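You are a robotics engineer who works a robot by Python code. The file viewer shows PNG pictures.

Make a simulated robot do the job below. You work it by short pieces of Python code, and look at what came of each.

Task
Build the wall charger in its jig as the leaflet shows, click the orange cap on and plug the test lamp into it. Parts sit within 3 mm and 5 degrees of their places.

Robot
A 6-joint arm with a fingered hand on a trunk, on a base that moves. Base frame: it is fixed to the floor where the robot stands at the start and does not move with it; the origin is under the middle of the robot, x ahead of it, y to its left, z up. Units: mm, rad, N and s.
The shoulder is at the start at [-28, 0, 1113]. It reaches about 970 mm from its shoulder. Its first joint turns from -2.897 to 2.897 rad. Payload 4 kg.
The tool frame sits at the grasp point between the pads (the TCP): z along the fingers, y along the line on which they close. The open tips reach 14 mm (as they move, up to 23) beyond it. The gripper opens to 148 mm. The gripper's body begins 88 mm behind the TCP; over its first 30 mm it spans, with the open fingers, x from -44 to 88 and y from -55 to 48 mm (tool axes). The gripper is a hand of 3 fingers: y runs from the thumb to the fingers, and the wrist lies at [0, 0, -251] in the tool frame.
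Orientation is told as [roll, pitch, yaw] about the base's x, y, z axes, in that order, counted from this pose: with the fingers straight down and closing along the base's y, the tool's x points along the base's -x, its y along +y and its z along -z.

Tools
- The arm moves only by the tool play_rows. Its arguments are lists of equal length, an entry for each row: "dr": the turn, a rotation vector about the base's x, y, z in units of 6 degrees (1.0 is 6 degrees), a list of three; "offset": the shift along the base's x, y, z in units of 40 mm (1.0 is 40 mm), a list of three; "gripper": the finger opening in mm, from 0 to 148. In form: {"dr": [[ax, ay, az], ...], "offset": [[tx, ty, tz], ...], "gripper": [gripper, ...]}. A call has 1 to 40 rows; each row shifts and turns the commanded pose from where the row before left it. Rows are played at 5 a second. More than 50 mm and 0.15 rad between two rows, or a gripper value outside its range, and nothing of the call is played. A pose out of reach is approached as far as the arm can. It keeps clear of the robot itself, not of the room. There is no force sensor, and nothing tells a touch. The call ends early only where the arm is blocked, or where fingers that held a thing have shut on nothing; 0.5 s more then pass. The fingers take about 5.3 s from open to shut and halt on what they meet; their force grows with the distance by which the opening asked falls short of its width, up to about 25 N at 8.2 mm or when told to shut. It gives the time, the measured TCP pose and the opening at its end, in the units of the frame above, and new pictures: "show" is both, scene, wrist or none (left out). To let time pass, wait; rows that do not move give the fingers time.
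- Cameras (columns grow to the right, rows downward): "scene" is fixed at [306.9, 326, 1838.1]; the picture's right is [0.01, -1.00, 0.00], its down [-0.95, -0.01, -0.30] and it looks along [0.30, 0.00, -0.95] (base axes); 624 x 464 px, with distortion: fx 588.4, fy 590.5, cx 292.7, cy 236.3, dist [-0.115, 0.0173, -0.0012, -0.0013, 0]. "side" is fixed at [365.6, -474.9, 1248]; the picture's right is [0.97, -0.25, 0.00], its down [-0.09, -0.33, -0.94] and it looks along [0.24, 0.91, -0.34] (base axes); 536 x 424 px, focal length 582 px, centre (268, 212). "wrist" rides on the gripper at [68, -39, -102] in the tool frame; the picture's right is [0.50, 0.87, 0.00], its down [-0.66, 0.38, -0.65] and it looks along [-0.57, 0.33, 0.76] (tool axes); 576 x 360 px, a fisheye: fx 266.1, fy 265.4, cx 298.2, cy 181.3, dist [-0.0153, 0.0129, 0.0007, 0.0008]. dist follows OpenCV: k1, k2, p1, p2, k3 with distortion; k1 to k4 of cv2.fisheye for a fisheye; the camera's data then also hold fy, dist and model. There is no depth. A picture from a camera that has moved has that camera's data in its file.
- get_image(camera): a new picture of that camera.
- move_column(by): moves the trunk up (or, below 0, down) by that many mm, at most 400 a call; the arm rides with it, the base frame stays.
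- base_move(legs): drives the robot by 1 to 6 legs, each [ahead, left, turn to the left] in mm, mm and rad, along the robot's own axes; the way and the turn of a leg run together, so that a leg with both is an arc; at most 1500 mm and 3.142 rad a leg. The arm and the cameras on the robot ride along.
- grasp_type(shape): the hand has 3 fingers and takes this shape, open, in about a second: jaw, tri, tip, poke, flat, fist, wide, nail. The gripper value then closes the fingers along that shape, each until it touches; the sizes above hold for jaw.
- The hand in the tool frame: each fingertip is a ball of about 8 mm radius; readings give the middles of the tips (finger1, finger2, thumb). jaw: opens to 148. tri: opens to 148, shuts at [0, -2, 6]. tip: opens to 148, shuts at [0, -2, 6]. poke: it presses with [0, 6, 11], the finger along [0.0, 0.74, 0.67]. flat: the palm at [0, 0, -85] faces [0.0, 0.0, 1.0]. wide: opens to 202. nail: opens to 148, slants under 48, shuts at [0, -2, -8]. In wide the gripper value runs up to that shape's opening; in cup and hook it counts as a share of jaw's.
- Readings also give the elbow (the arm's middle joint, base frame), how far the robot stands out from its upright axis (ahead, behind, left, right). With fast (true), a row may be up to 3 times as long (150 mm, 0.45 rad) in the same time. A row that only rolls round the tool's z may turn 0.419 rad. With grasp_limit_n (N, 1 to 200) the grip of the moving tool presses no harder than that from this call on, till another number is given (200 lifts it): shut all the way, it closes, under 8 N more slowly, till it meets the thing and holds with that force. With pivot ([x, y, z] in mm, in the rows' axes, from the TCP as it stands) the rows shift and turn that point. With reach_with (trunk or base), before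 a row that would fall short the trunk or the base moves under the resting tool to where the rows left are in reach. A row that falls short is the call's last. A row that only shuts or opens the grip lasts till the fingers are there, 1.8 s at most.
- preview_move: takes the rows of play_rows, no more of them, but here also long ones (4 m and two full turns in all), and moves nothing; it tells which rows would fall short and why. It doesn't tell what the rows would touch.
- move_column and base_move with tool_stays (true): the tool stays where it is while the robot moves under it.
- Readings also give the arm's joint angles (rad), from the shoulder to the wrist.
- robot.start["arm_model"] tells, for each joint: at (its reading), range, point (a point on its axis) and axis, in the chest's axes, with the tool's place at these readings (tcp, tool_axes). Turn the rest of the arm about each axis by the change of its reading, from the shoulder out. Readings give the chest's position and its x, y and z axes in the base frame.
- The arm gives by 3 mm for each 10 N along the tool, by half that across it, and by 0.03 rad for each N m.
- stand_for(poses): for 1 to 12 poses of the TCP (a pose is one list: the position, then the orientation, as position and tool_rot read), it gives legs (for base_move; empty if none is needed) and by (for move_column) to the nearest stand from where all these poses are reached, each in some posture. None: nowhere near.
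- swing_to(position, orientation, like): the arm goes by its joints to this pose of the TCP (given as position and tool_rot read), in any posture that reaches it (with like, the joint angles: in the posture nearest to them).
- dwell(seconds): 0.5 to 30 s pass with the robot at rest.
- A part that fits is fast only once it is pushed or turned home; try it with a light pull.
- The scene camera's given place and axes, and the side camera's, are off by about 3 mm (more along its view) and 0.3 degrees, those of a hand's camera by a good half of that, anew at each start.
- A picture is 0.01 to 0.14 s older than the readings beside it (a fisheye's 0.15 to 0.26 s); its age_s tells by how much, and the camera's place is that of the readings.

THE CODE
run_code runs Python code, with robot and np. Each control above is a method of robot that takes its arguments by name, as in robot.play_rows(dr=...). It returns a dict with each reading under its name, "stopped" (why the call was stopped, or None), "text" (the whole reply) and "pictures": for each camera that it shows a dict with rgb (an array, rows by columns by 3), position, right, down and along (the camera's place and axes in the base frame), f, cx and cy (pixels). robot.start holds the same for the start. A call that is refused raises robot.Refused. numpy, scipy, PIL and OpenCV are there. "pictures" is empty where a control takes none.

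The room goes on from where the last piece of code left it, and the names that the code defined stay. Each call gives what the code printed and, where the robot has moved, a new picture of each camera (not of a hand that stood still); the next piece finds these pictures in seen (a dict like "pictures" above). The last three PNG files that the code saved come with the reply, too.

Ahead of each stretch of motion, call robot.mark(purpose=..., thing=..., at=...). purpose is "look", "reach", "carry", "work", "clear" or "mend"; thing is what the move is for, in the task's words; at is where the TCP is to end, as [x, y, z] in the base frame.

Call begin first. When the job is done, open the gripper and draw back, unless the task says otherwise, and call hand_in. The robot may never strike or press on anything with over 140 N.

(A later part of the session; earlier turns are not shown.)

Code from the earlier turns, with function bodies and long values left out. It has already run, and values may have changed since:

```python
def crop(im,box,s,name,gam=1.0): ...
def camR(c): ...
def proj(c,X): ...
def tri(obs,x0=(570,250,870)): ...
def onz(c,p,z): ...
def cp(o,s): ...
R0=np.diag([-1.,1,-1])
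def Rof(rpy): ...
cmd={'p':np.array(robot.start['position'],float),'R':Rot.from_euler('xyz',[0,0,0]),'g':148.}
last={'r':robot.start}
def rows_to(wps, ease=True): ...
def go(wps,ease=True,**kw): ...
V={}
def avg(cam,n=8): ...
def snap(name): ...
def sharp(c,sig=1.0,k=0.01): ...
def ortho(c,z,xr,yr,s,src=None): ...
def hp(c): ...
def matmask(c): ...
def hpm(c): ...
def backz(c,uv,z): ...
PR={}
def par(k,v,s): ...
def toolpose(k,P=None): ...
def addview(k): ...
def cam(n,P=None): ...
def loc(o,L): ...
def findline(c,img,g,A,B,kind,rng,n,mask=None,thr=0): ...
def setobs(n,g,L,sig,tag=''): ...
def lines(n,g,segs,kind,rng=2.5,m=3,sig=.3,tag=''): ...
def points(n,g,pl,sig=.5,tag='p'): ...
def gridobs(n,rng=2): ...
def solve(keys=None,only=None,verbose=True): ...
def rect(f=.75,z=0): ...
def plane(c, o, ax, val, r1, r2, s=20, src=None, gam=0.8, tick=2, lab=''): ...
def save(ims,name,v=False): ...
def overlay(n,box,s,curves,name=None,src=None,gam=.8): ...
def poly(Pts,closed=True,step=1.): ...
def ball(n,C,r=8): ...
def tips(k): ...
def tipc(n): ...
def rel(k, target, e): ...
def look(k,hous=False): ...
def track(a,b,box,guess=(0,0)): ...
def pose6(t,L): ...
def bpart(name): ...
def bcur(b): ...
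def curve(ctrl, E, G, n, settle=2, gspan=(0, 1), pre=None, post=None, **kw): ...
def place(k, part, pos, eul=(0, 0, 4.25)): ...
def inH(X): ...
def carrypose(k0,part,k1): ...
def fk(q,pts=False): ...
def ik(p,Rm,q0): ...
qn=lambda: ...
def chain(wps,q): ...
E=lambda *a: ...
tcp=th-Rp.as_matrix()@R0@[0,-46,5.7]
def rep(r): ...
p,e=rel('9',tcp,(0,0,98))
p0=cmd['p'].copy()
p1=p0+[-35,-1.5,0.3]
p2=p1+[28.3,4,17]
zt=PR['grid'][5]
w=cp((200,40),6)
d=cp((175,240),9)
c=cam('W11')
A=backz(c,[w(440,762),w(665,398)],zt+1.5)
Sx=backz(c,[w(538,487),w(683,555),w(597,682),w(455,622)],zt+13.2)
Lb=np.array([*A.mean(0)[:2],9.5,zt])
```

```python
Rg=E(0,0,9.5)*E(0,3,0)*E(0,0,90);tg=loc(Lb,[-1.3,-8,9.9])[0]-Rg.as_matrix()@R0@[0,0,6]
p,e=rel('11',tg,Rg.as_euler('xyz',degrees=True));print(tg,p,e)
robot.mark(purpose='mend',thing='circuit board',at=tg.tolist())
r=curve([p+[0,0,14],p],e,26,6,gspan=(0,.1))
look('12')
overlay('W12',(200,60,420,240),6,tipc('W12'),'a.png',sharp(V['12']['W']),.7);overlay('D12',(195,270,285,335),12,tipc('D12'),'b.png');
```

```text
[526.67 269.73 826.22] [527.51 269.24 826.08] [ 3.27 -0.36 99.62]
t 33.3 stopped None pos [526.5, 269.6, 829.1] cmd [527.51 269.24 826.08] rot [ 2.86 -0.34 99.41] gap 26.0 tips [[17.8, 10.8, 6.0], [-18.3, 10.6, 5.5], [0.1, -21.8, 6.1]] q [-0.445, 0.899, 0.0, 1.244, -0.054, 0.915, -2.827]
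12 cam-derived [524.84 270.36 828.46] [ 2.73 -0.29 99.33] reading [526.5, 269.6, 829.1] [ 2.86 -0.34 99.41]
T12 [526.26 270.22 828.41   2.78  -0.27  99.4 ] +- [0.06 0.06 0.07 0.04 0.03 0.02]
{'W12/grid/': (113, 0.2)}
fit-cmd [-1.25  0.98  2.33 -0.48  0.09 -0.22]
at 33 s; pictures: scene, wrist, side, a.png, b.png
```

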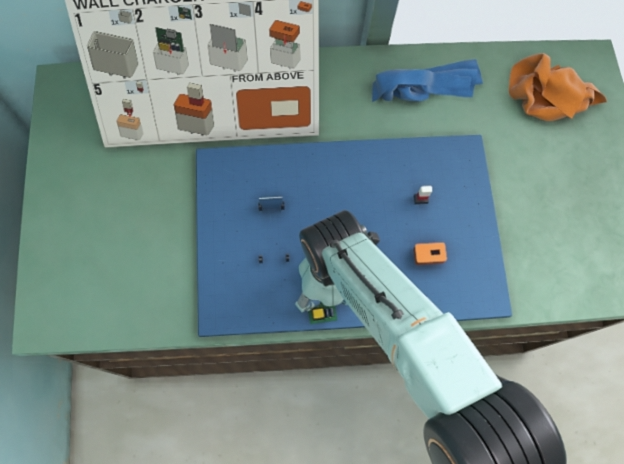

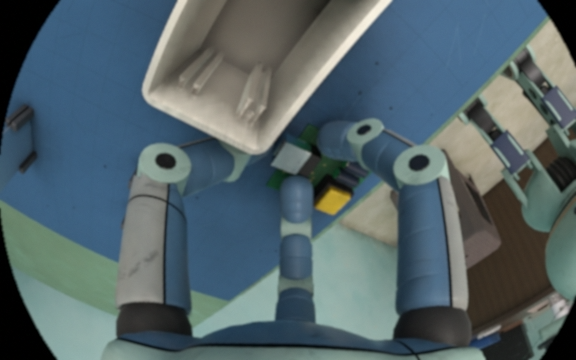

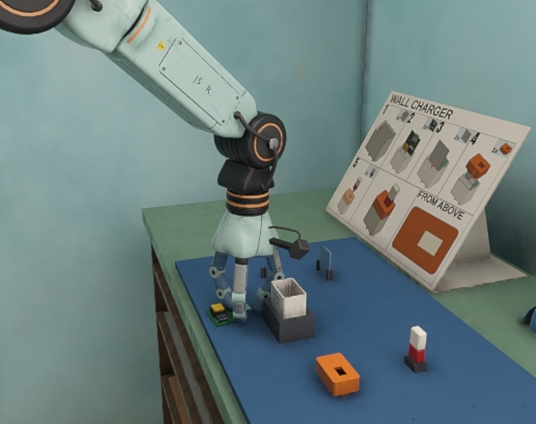

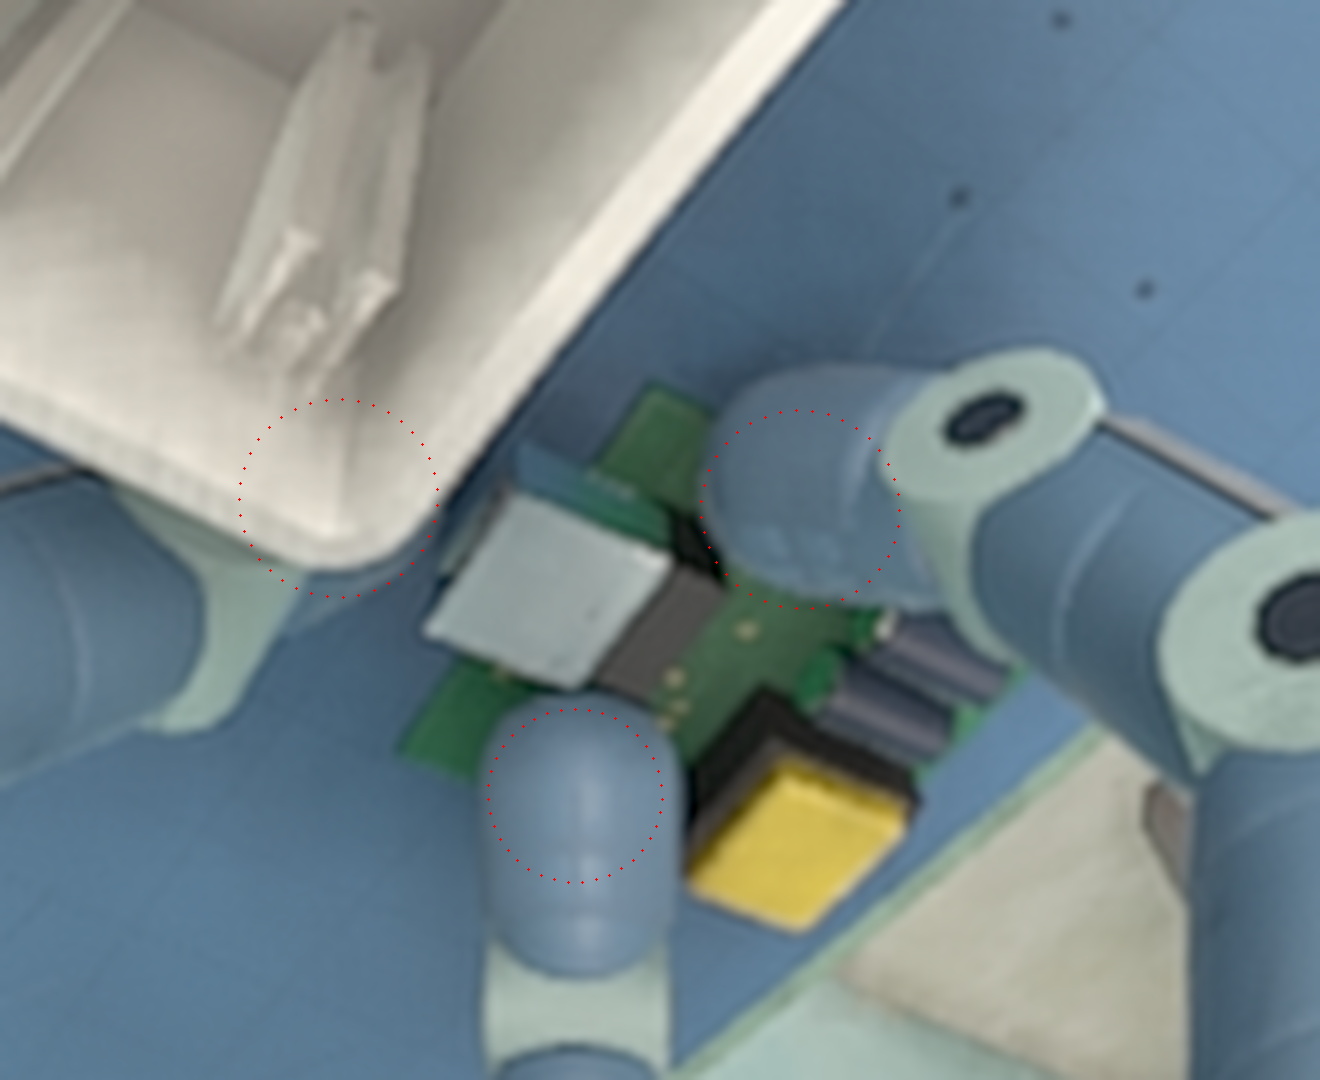

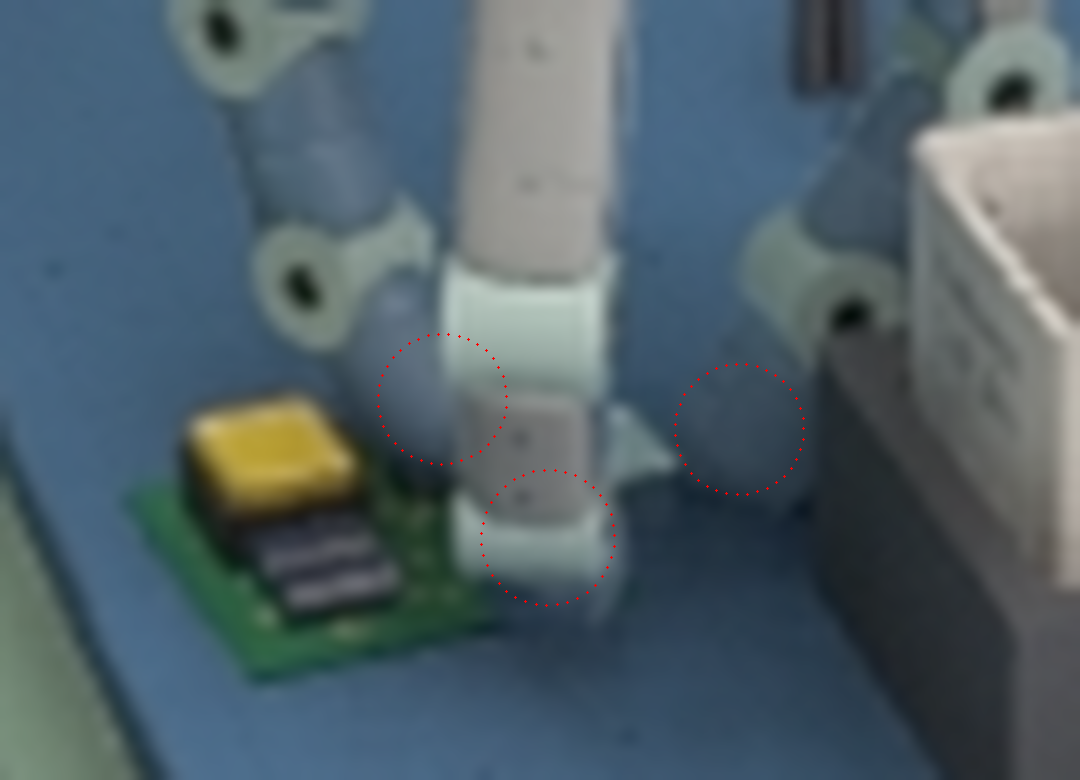

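```python
p=cmd['p']+[0.1,-0.2,2.0]
r=go([(p,None,None,2),(p,None,0,1),(p,None,0,3)],ease=False,grasp_limit_n=9)
look('13')
overlay('W13',(200,60,420,240),6,tipc('W13'),'a.png',sharp(V['13']['W']),.7);overlay('D13',(195,270,285,335),12,tipc('D13'),'b.png');
```

```text
t 35.3 stopped None pos [526.7, 268.5, 828.7] cmd [527.61 269.04 828.08] rot [ 3.32 -0.23 99.35] gap 14.3 tips [[14.3, 7.0, 5.7], [-12.9, 7.4, 5.2], [-0.5, -14.4, 4.3]] q [-0.445, 0.902, 0.0, 1.237, -0.054, 0.927, -2.831]
13 cam-derived [524.28 270.19 828.95] [ 3.25 -0.11 99.46] reading [526.7, 268.5, 828.7] [ 3.32 -0.23 99.35]
T13 [526.27 269.35 828.56   3.25  -0.19  99.4 ] +- [0.06 0.06 0.07 0.04 0.03 0.02]
{'W13/grid/': (110, 0.21)}
fit-cmd [-1.34  0.31  0.48 -0.02  0.17 -0.22]
at 35 s; pictures: scene, wrist, side, a.png, b.png
```

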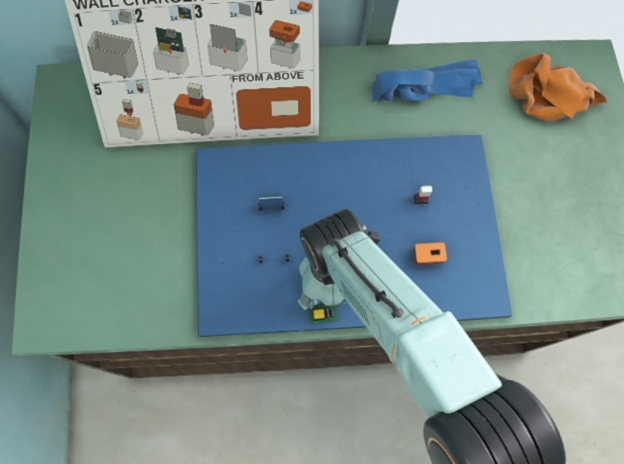

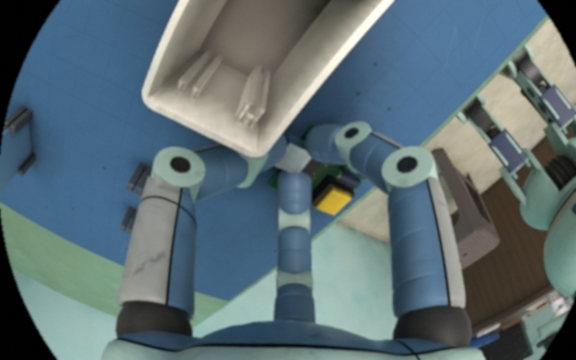

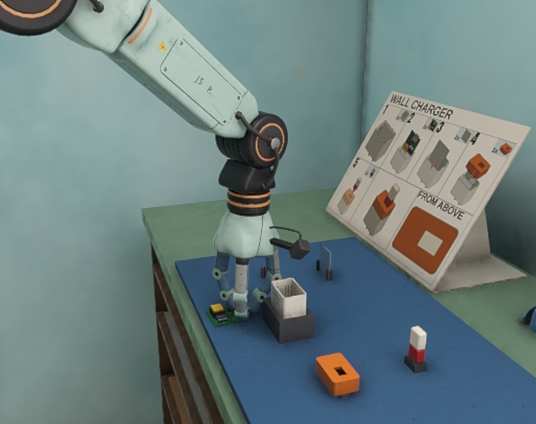

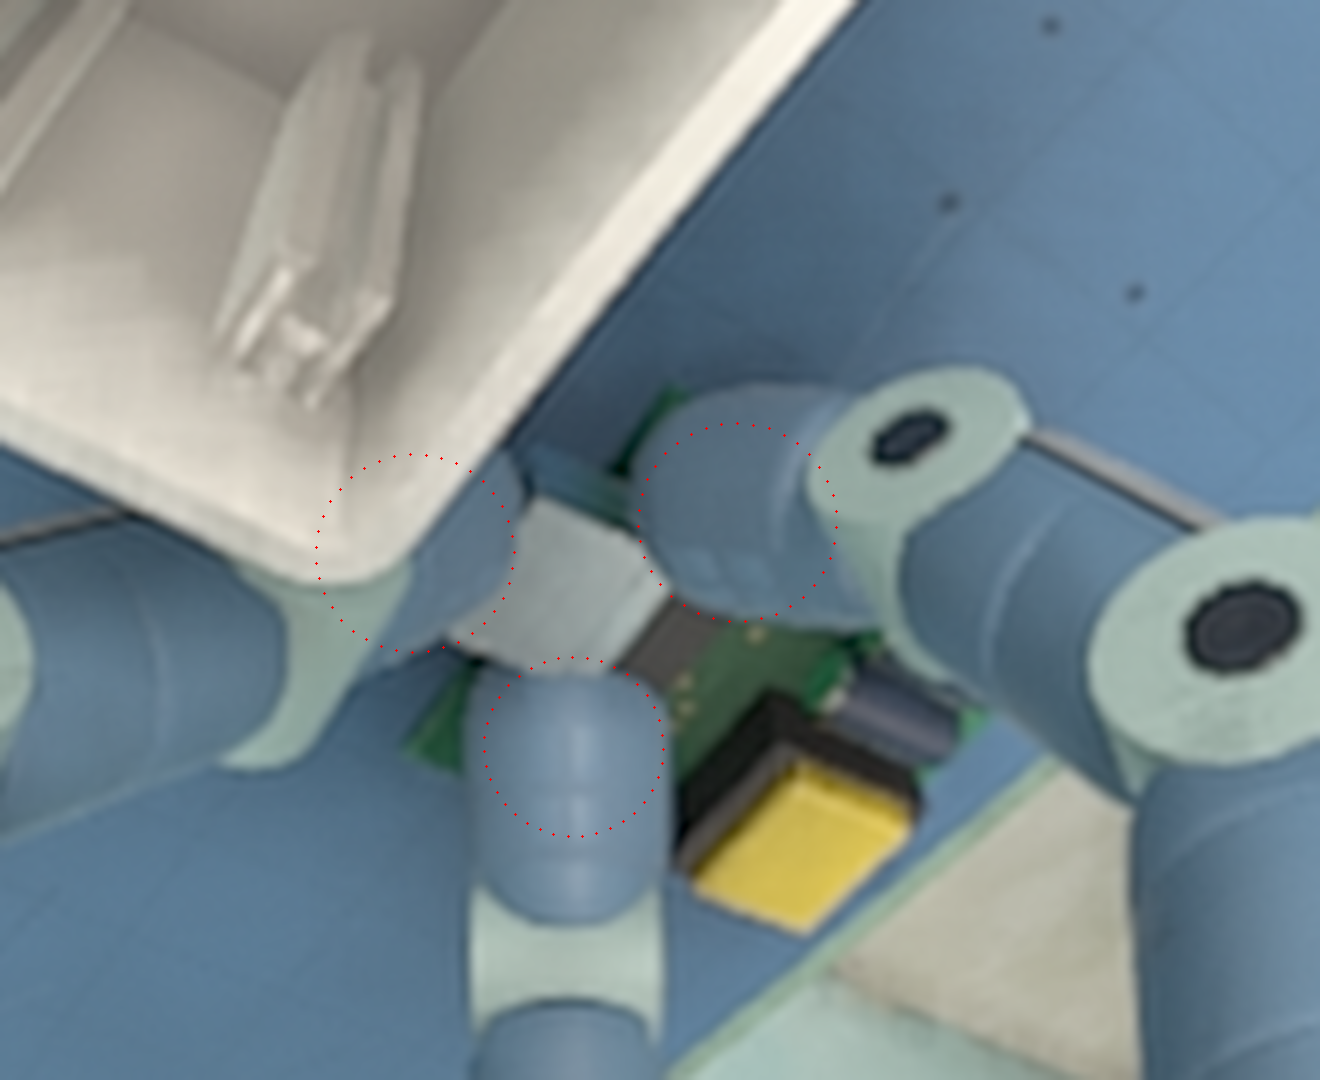

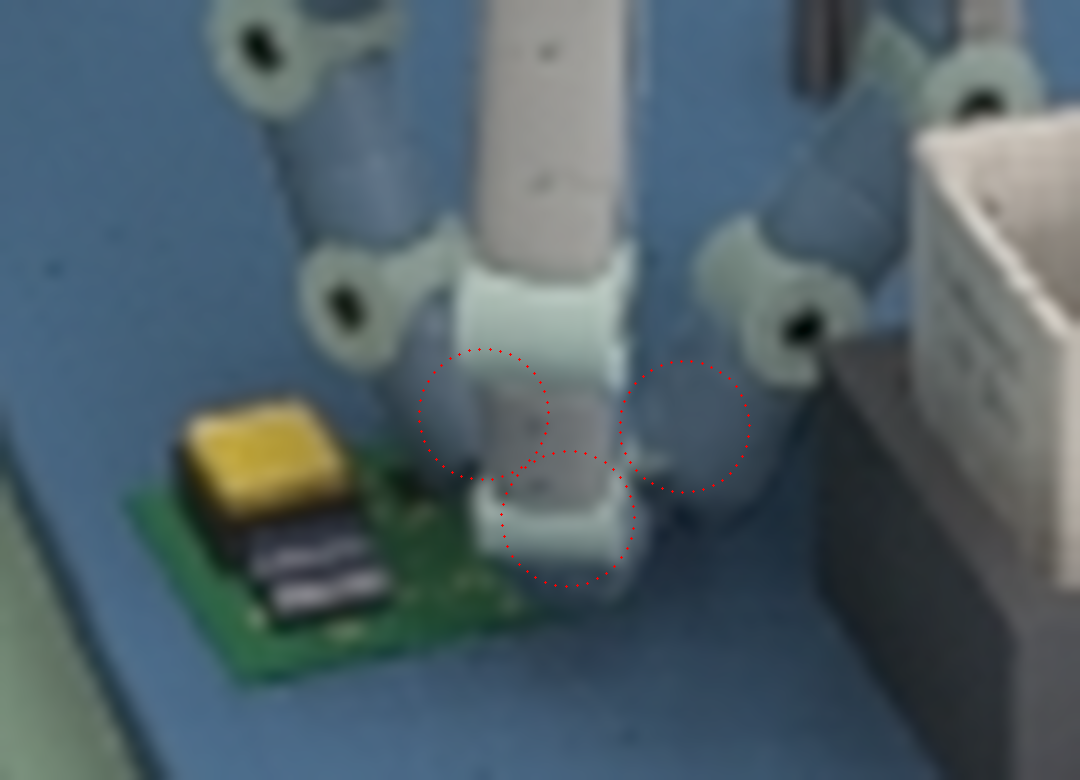

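```python
r=curve([cmd['p']+[0,0,12]],None,None,6,settle=3)
look('14')
overlay('W14',(200,60,420,240),6,tipc('W14'),'a.png',sharp(V['14']['W']),.7);overlay('D14',(195,265,285,335),12,tipc('D14'),'b.png');
print(track(V['13']['W'],V['14']['W'],(318,186,345,208)))
```

```text
t 37.2 stopped None pos [527.8, 268.3, 840.9] cmd [527.61 269.04 840.08] rot [ 3.21 -0.23 99.35] gap 13.8 tips [[12.9, 8.3, 6.2], [-12.9, 7.4, 5.2], [0.1, -13.5, 5.3]] q [-0.445, 0.883, 0.0, 1.239, -0.054, 0.944, -2.829]
14 cam-derived [526.41 270.24 841.47] [ 3.16 -0.19 99.36] reading [527.8, 268.3, 840.9] [ 3.21 -0.23 99.35]
T14 [526.7  269.41 840.34   3.22  -0.17  99.4 ] +- [0.07 0.06 0.07 0.04 0.03 0.02]
{'W14/grid/': (116, 0.21)}
fit-cmd [-0.91  0.37  0.26 -0.05  0.19 -0.22]
[-1.42 -2.12  1.  ]
at 37 s; pictures: scene, wrist, side, a.png, b.png
```

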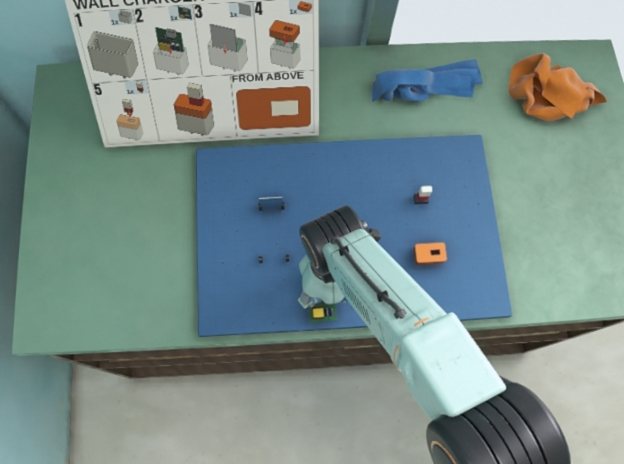

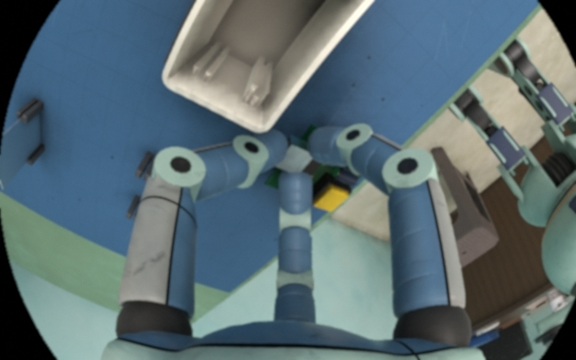

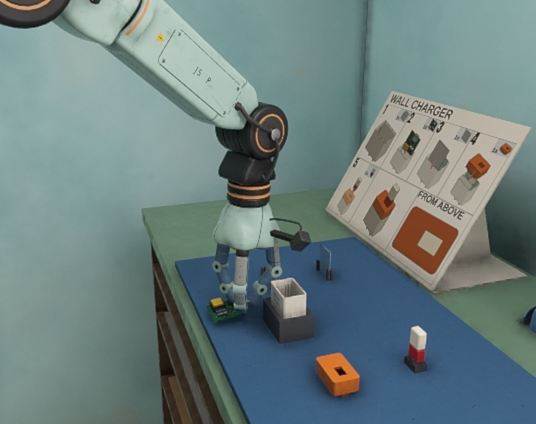

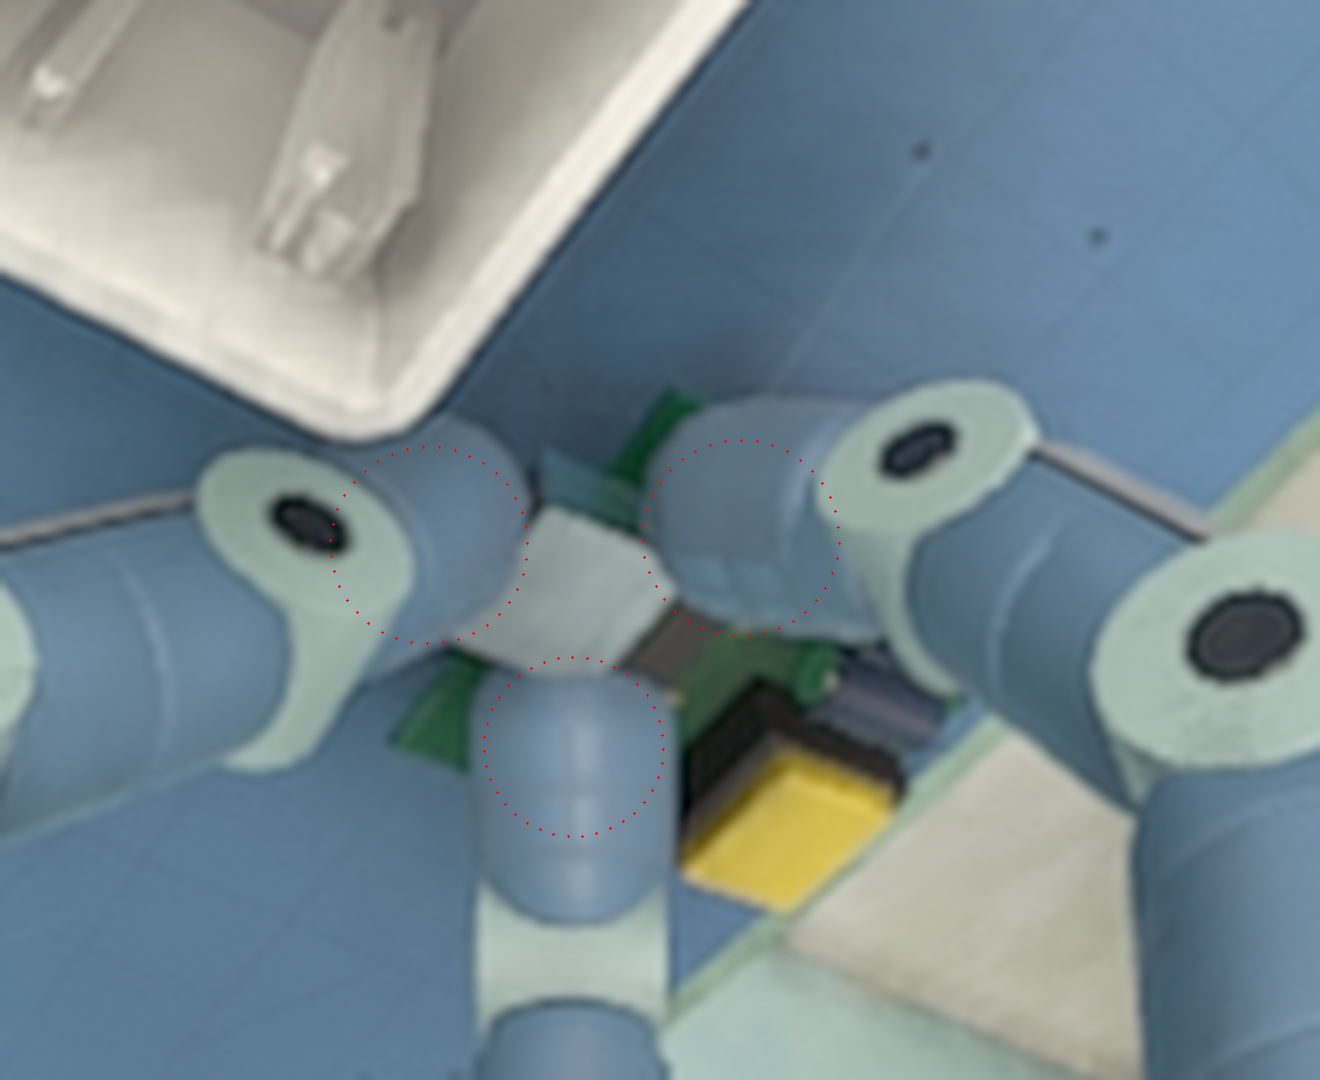

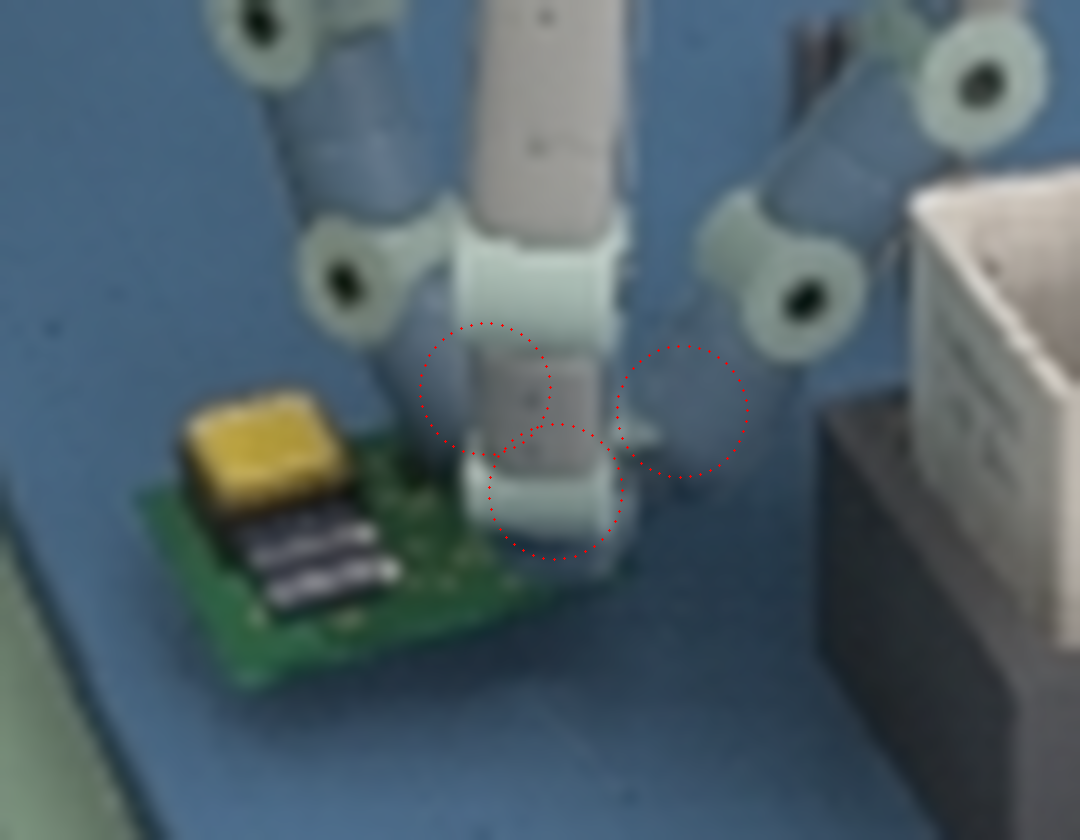

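```python
last['r']=robot.dwell(seconds=2);rep(last['r'])
look('15')
print(track(V['14']['W'],V['15']['W'],(318,184,343,205)),track(V['14']['W'],V['15']['W'],(278,140,312,172)),track(V['14']['D'],V['15']['D'],(208,297,232,320)))
overlay('W15',(200,60,420,240),6,tipc('W15'),'a.png',sharp(V['15']['W']),.7);
```

```text
t 39.2 stopped None pos [527.9, 268.3, 840.9] cmd [527.61 269.04 840.08] rot [ 3.21 -0.23 99.35] gap 14.2 tips [[13.9, 8.5, 6.0], [-12.0, 8.3, 5.9], [0.1, -13.5, 5.3]] q [-0.445, 0.883, 0.0, 1.239, -0.054, 0.944, -2.829]
15 cam-derived [526.43 270.15 841.47] [ 3.15 -0.19 99.36] reading [527.9, 268.3, 840.9] [ 3.21 -0.23 99.35]
T15 [526.85 269.42 840.3    3.23  -0.18  99.41] +- [0.06 0.06 0.07 0.04 0.03 0.02]
{'W15/grid/': (117, 0.21)}
fit-cmd [-0.76  0.38  0.22 -0.03  0.18 -0.21]
[ 4.24 -1.2   0.98] [ 0.16 -0.64  0.99] [0.14 0.34 1.  ]
at 39 s; pictures: scene, wrist, side, a.png
```

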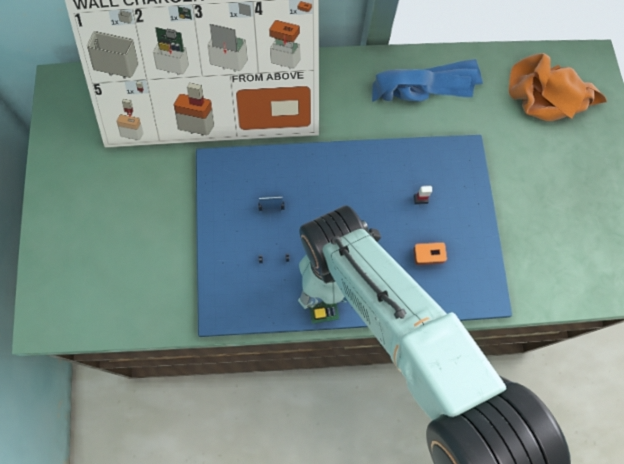

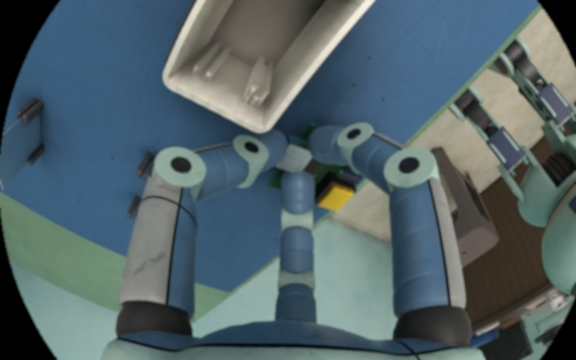

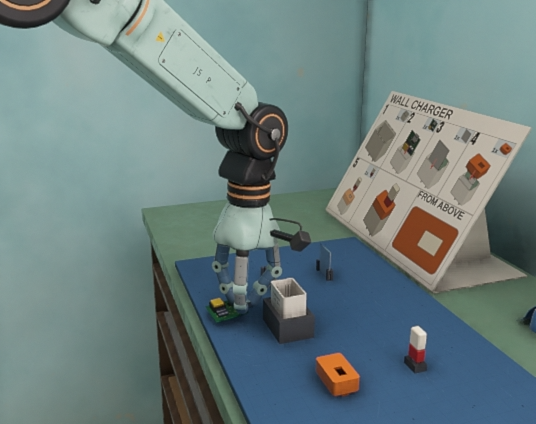

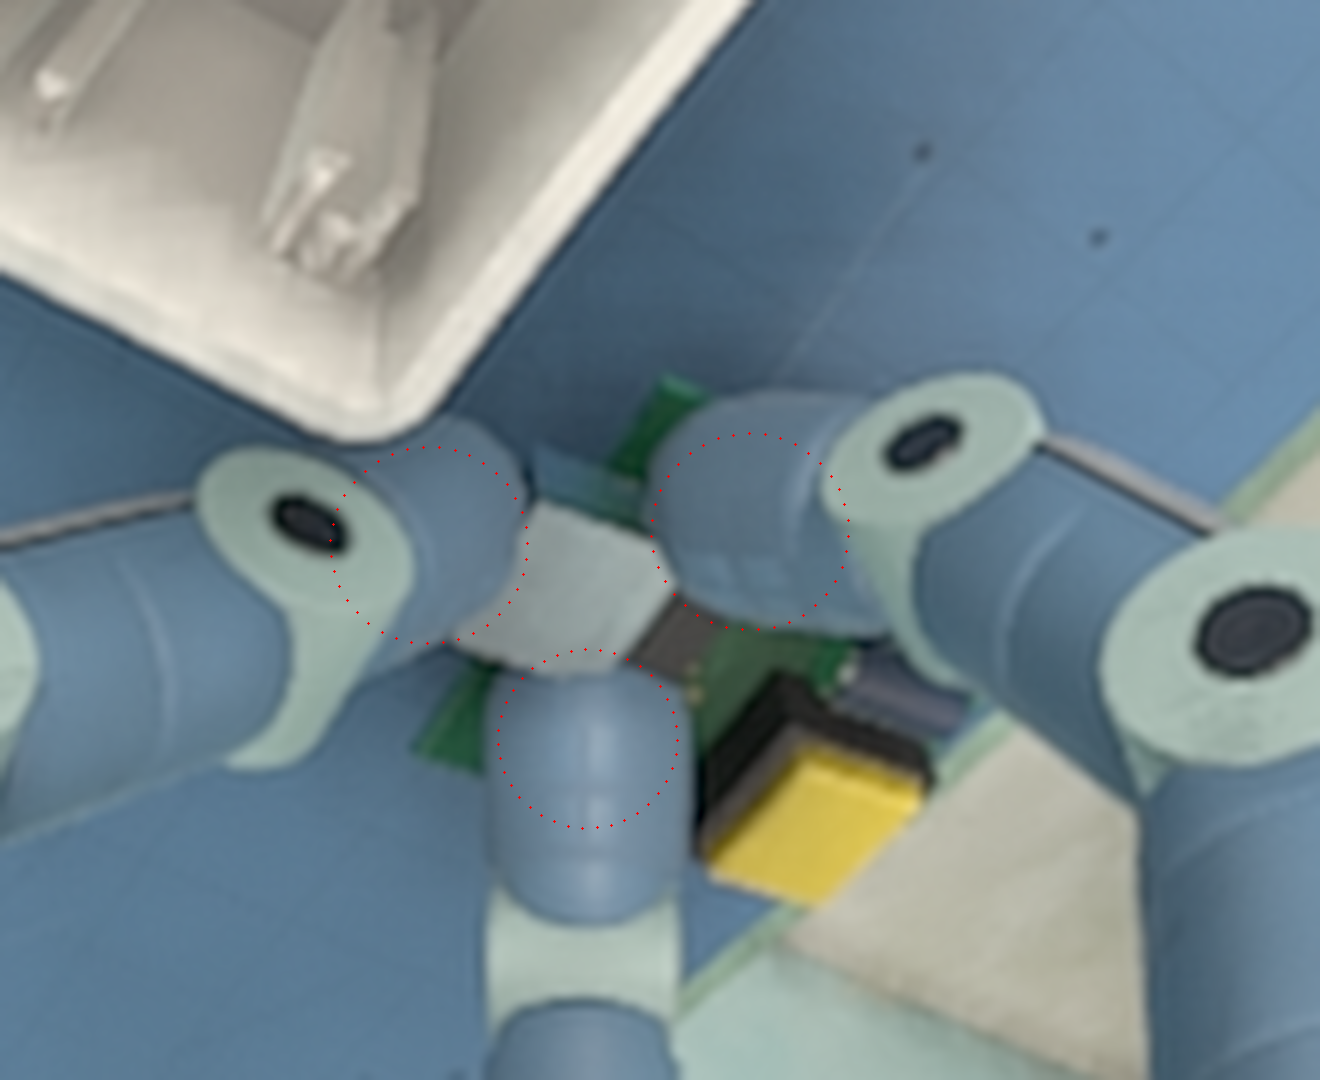

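```python
for i in range(5):
    r=robot.dwell(seconds=0.6);c=avg('wrist',6)
    print(r['time'],r['finger_gap'],r['fingertips'],track(V['15']['W'],c,(322,184,347,205)),track(V['15']['W'],c,(278,140,312,172)))
last['r']=r
```

```text
39.8 14.1 [[12.0, 7.8, 6.5], [-12.8, 7.3, 6.5], [0.1, -13.5, 5.3]] [-1.61  0.95  0.96] [-0.24  0.23  0.96]
40.4 14.1 [[12.0, 7.8, 6.5], [-12.8, 7.3, 6.5], [0.1, -13.5, 5.3]] [-1.93  1.33  0.99] [-0.23  0.24  0.99]
41.0 14.1 [[14.4, 7.8, 6.1], [-12.1, 8.3, 5.8], [0.1, -13.5, 5.3]] [-1.58  1.14  0.98] [-0.18  0.23  0.98]
41.6 14.1 [[14.4, 7.8, 6.1], [-12.1, 8.3, 5.8], [0.1, -13.5, 5.3]] [-0.46  0.34  0.99] [-0.11  0.3   1.  ]
42.2 14.1 [[14.4, 7.8, 6.1], [-12.1, 8.3, 5.8], [0.1, -13.5, 5.3]] [-0.43  0.34  0.99] [-0.15  0.29  1.  ]
at 42 s; pictures: scene, wrist, side
```

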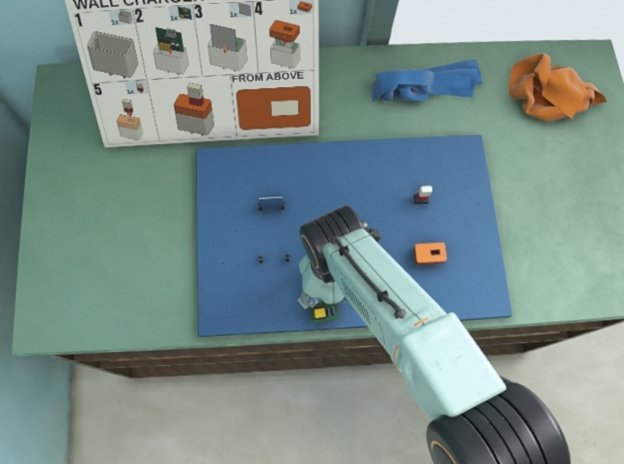

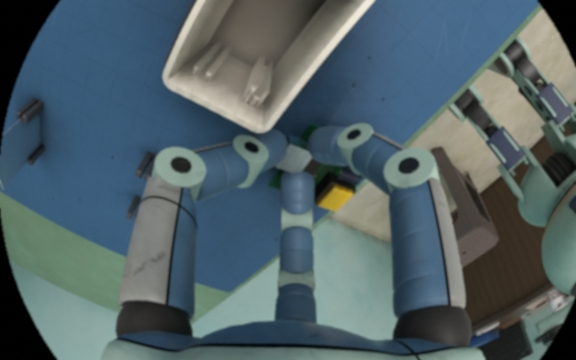

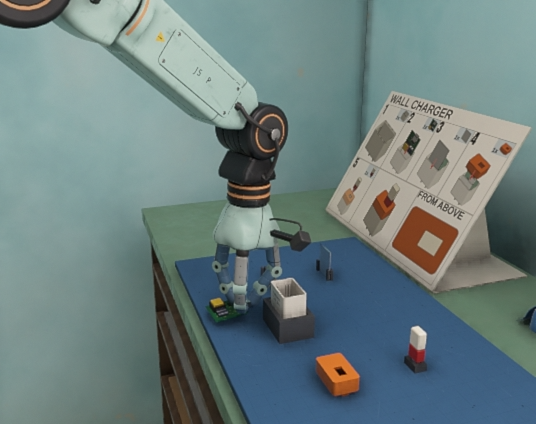

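```python
Rb=E(0,0,10.5)*E(0,85,0);pT,RT=toolpose('15');ctr=pT+RT@[0,0,6]
Bh=np.r_[ctr-Rb.apply([-11.3,-8,-1.2]),Rb.as_euler('xyz',degrees=True)]
p,R=place('15',Bh,loc(PR['hous'],[7.9,0,62])[0]);print(p,R.as_euler('xyz',degrees=True))
ctrl=[cmd['p']+[0,0,90],[542,240,952],p]
curve(ctrl,R,None,36,preview=True)
q=chain([(p,R)],qn())
```

```text
[571.59 209.46 935.62] [-81.74  -0.91  94.53]
every row is in reach
fingertips at the last pose, as now bent (base frame): [[577.0, 196.0, 927.0], [575.0, 222.0, 927.0], [578.0, 210.0, 948.0]]
   [-0.47  0.68  1.64 -0.41  0.43 -2.48]
   [-0.49  0.6   1.92 -2.08  0.33 -0.8 ]
   [-0.49  0.64  2.08 -2.62  0.82 -0.23]
   [-0.48  0.79  2.11 -2.73  1.34 -0.09]
[571.59 209.46 935.62] [ 263.95  133.56 1309.47  324.41  189.28  971.66]
at 42 s; pictures: scene, wrist, side
```

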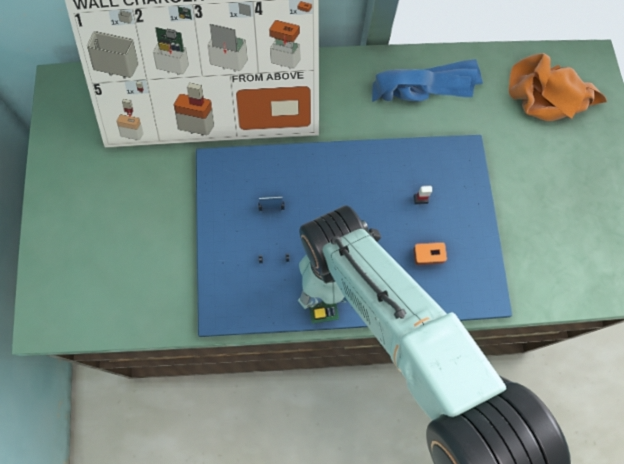

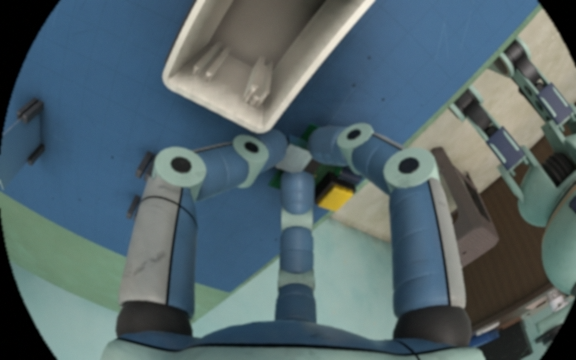

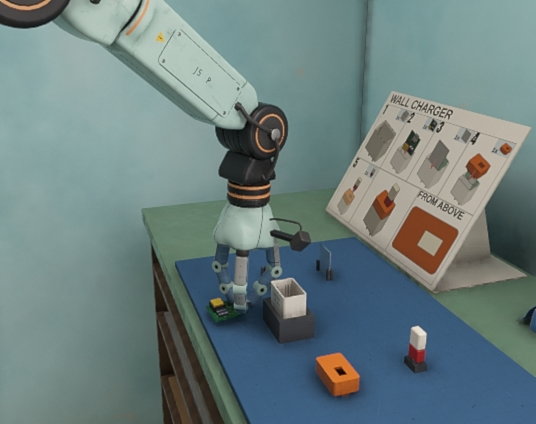

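```python
robot.mark(purpose='carry',thing='circuit board',at=(p-[0,0,34]).tolist())
r=curve(ctrl,R,None,34,settle=3)
look('16')
overlay('W16',(220,80,460,320),5,tipc('W16'),'a.png',sharp(V['16']['W']),.7);overlay('D16',(235,210,325,320),11,tipc('D16'),'b.png');
```

```text
t 49.7 stopped None pos [571.8, 210.2, 935.0] cmd [571.59 209.46 935.62] rot [-82.05  -1.03  94.37] gap 14.4 tips [[12.2, 7.4, 5.8], [-11.9, 7.1, 5.9], [-0.1, -13.6, 6.1]] q [-0.476, 0.792, 0.0, 2.101, -2.733, 1.347, -0.091]
16 cam-derived [569.31 210.47 933.23] [-82.06  -0.9   94.34] reading [571.8, 210.2, 935.0] [-82.05  -1.03  94.37]
T16 [570.33 210.12 933.94 -81.9   -0.94  94.23] +- [0.11 0.13 0.13 0.05 0.05 0.03]
{'W16/grid/': (121, 0.22)}
fit-cmd [-1.26  0.67 -1.68 -0.16 -0.03 -0.31]
at 50 s; pictures: scene, wrist, side, a.png, b.png
```

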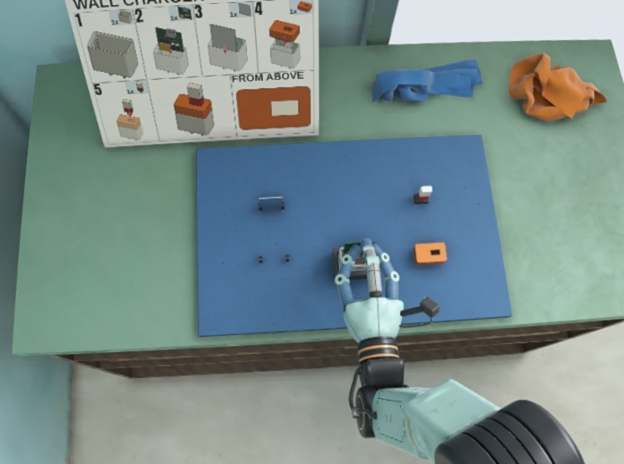

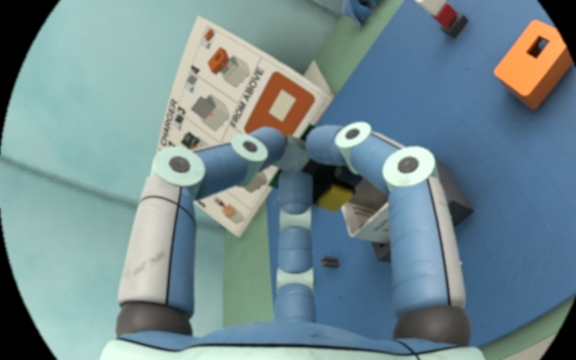

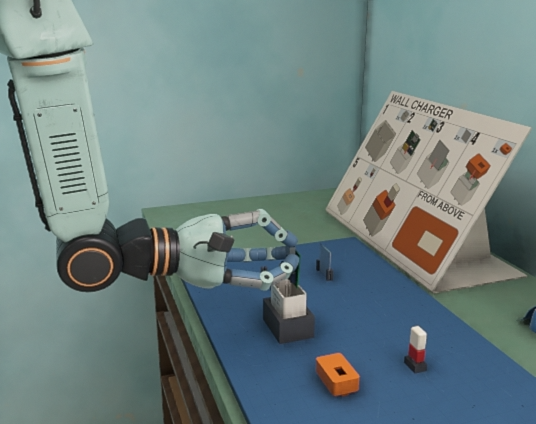

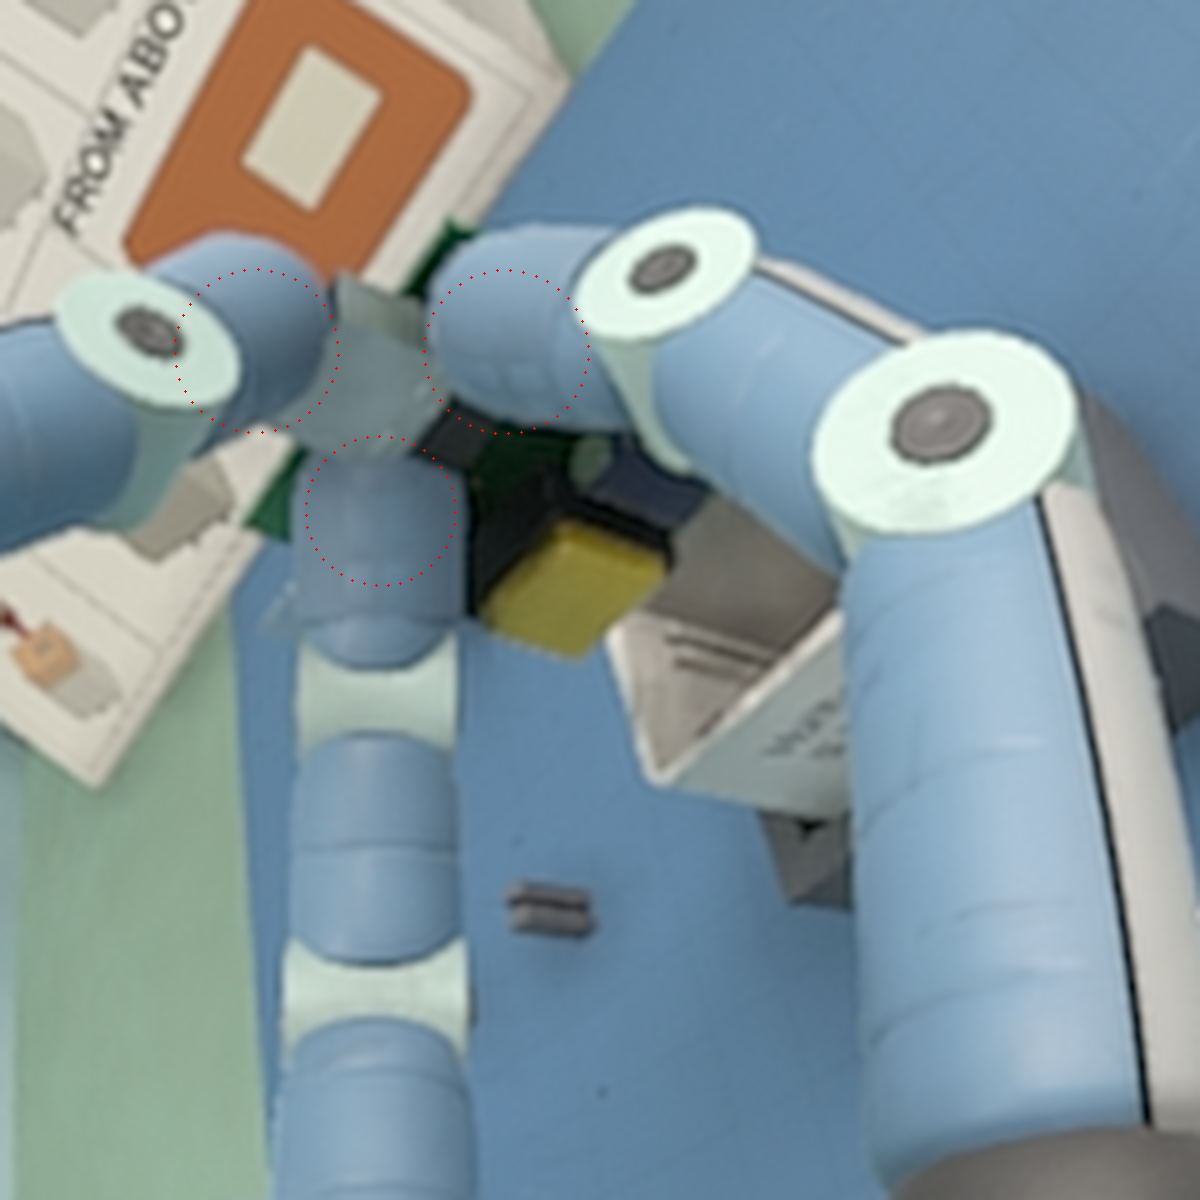

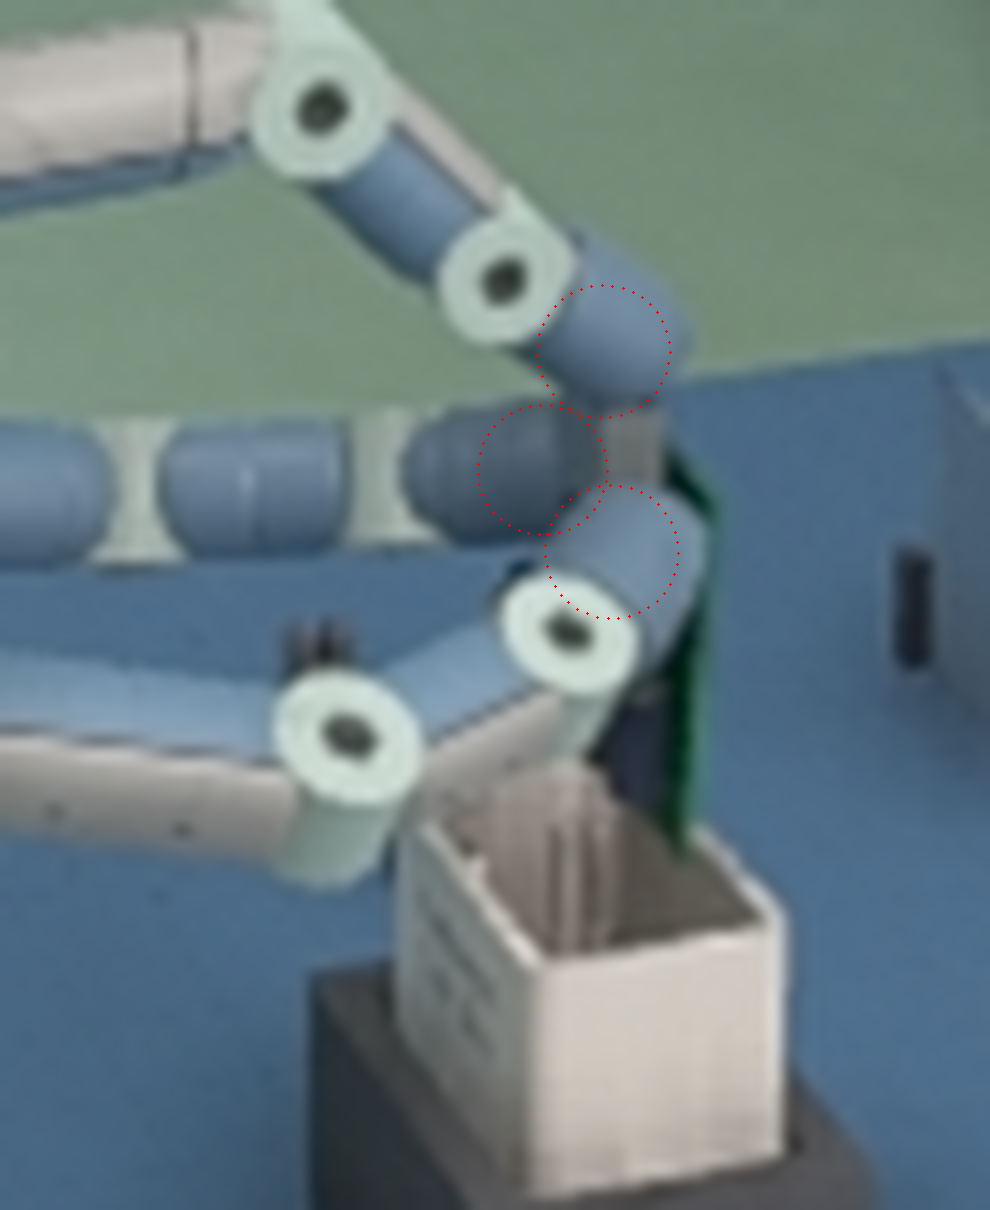

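```python
overlay('W16',(260,112,375,222),10,[],'a.png',sharp(V['16']['W']),.45);overlay('D16',(278,240,312,300),20,[],'b.png',None,.55);overlay('S16',(328,232,388,284),20,[],'c.png',None,.6);
```

```text
at 50 s; pictures: a.png, b.png, c.png
```

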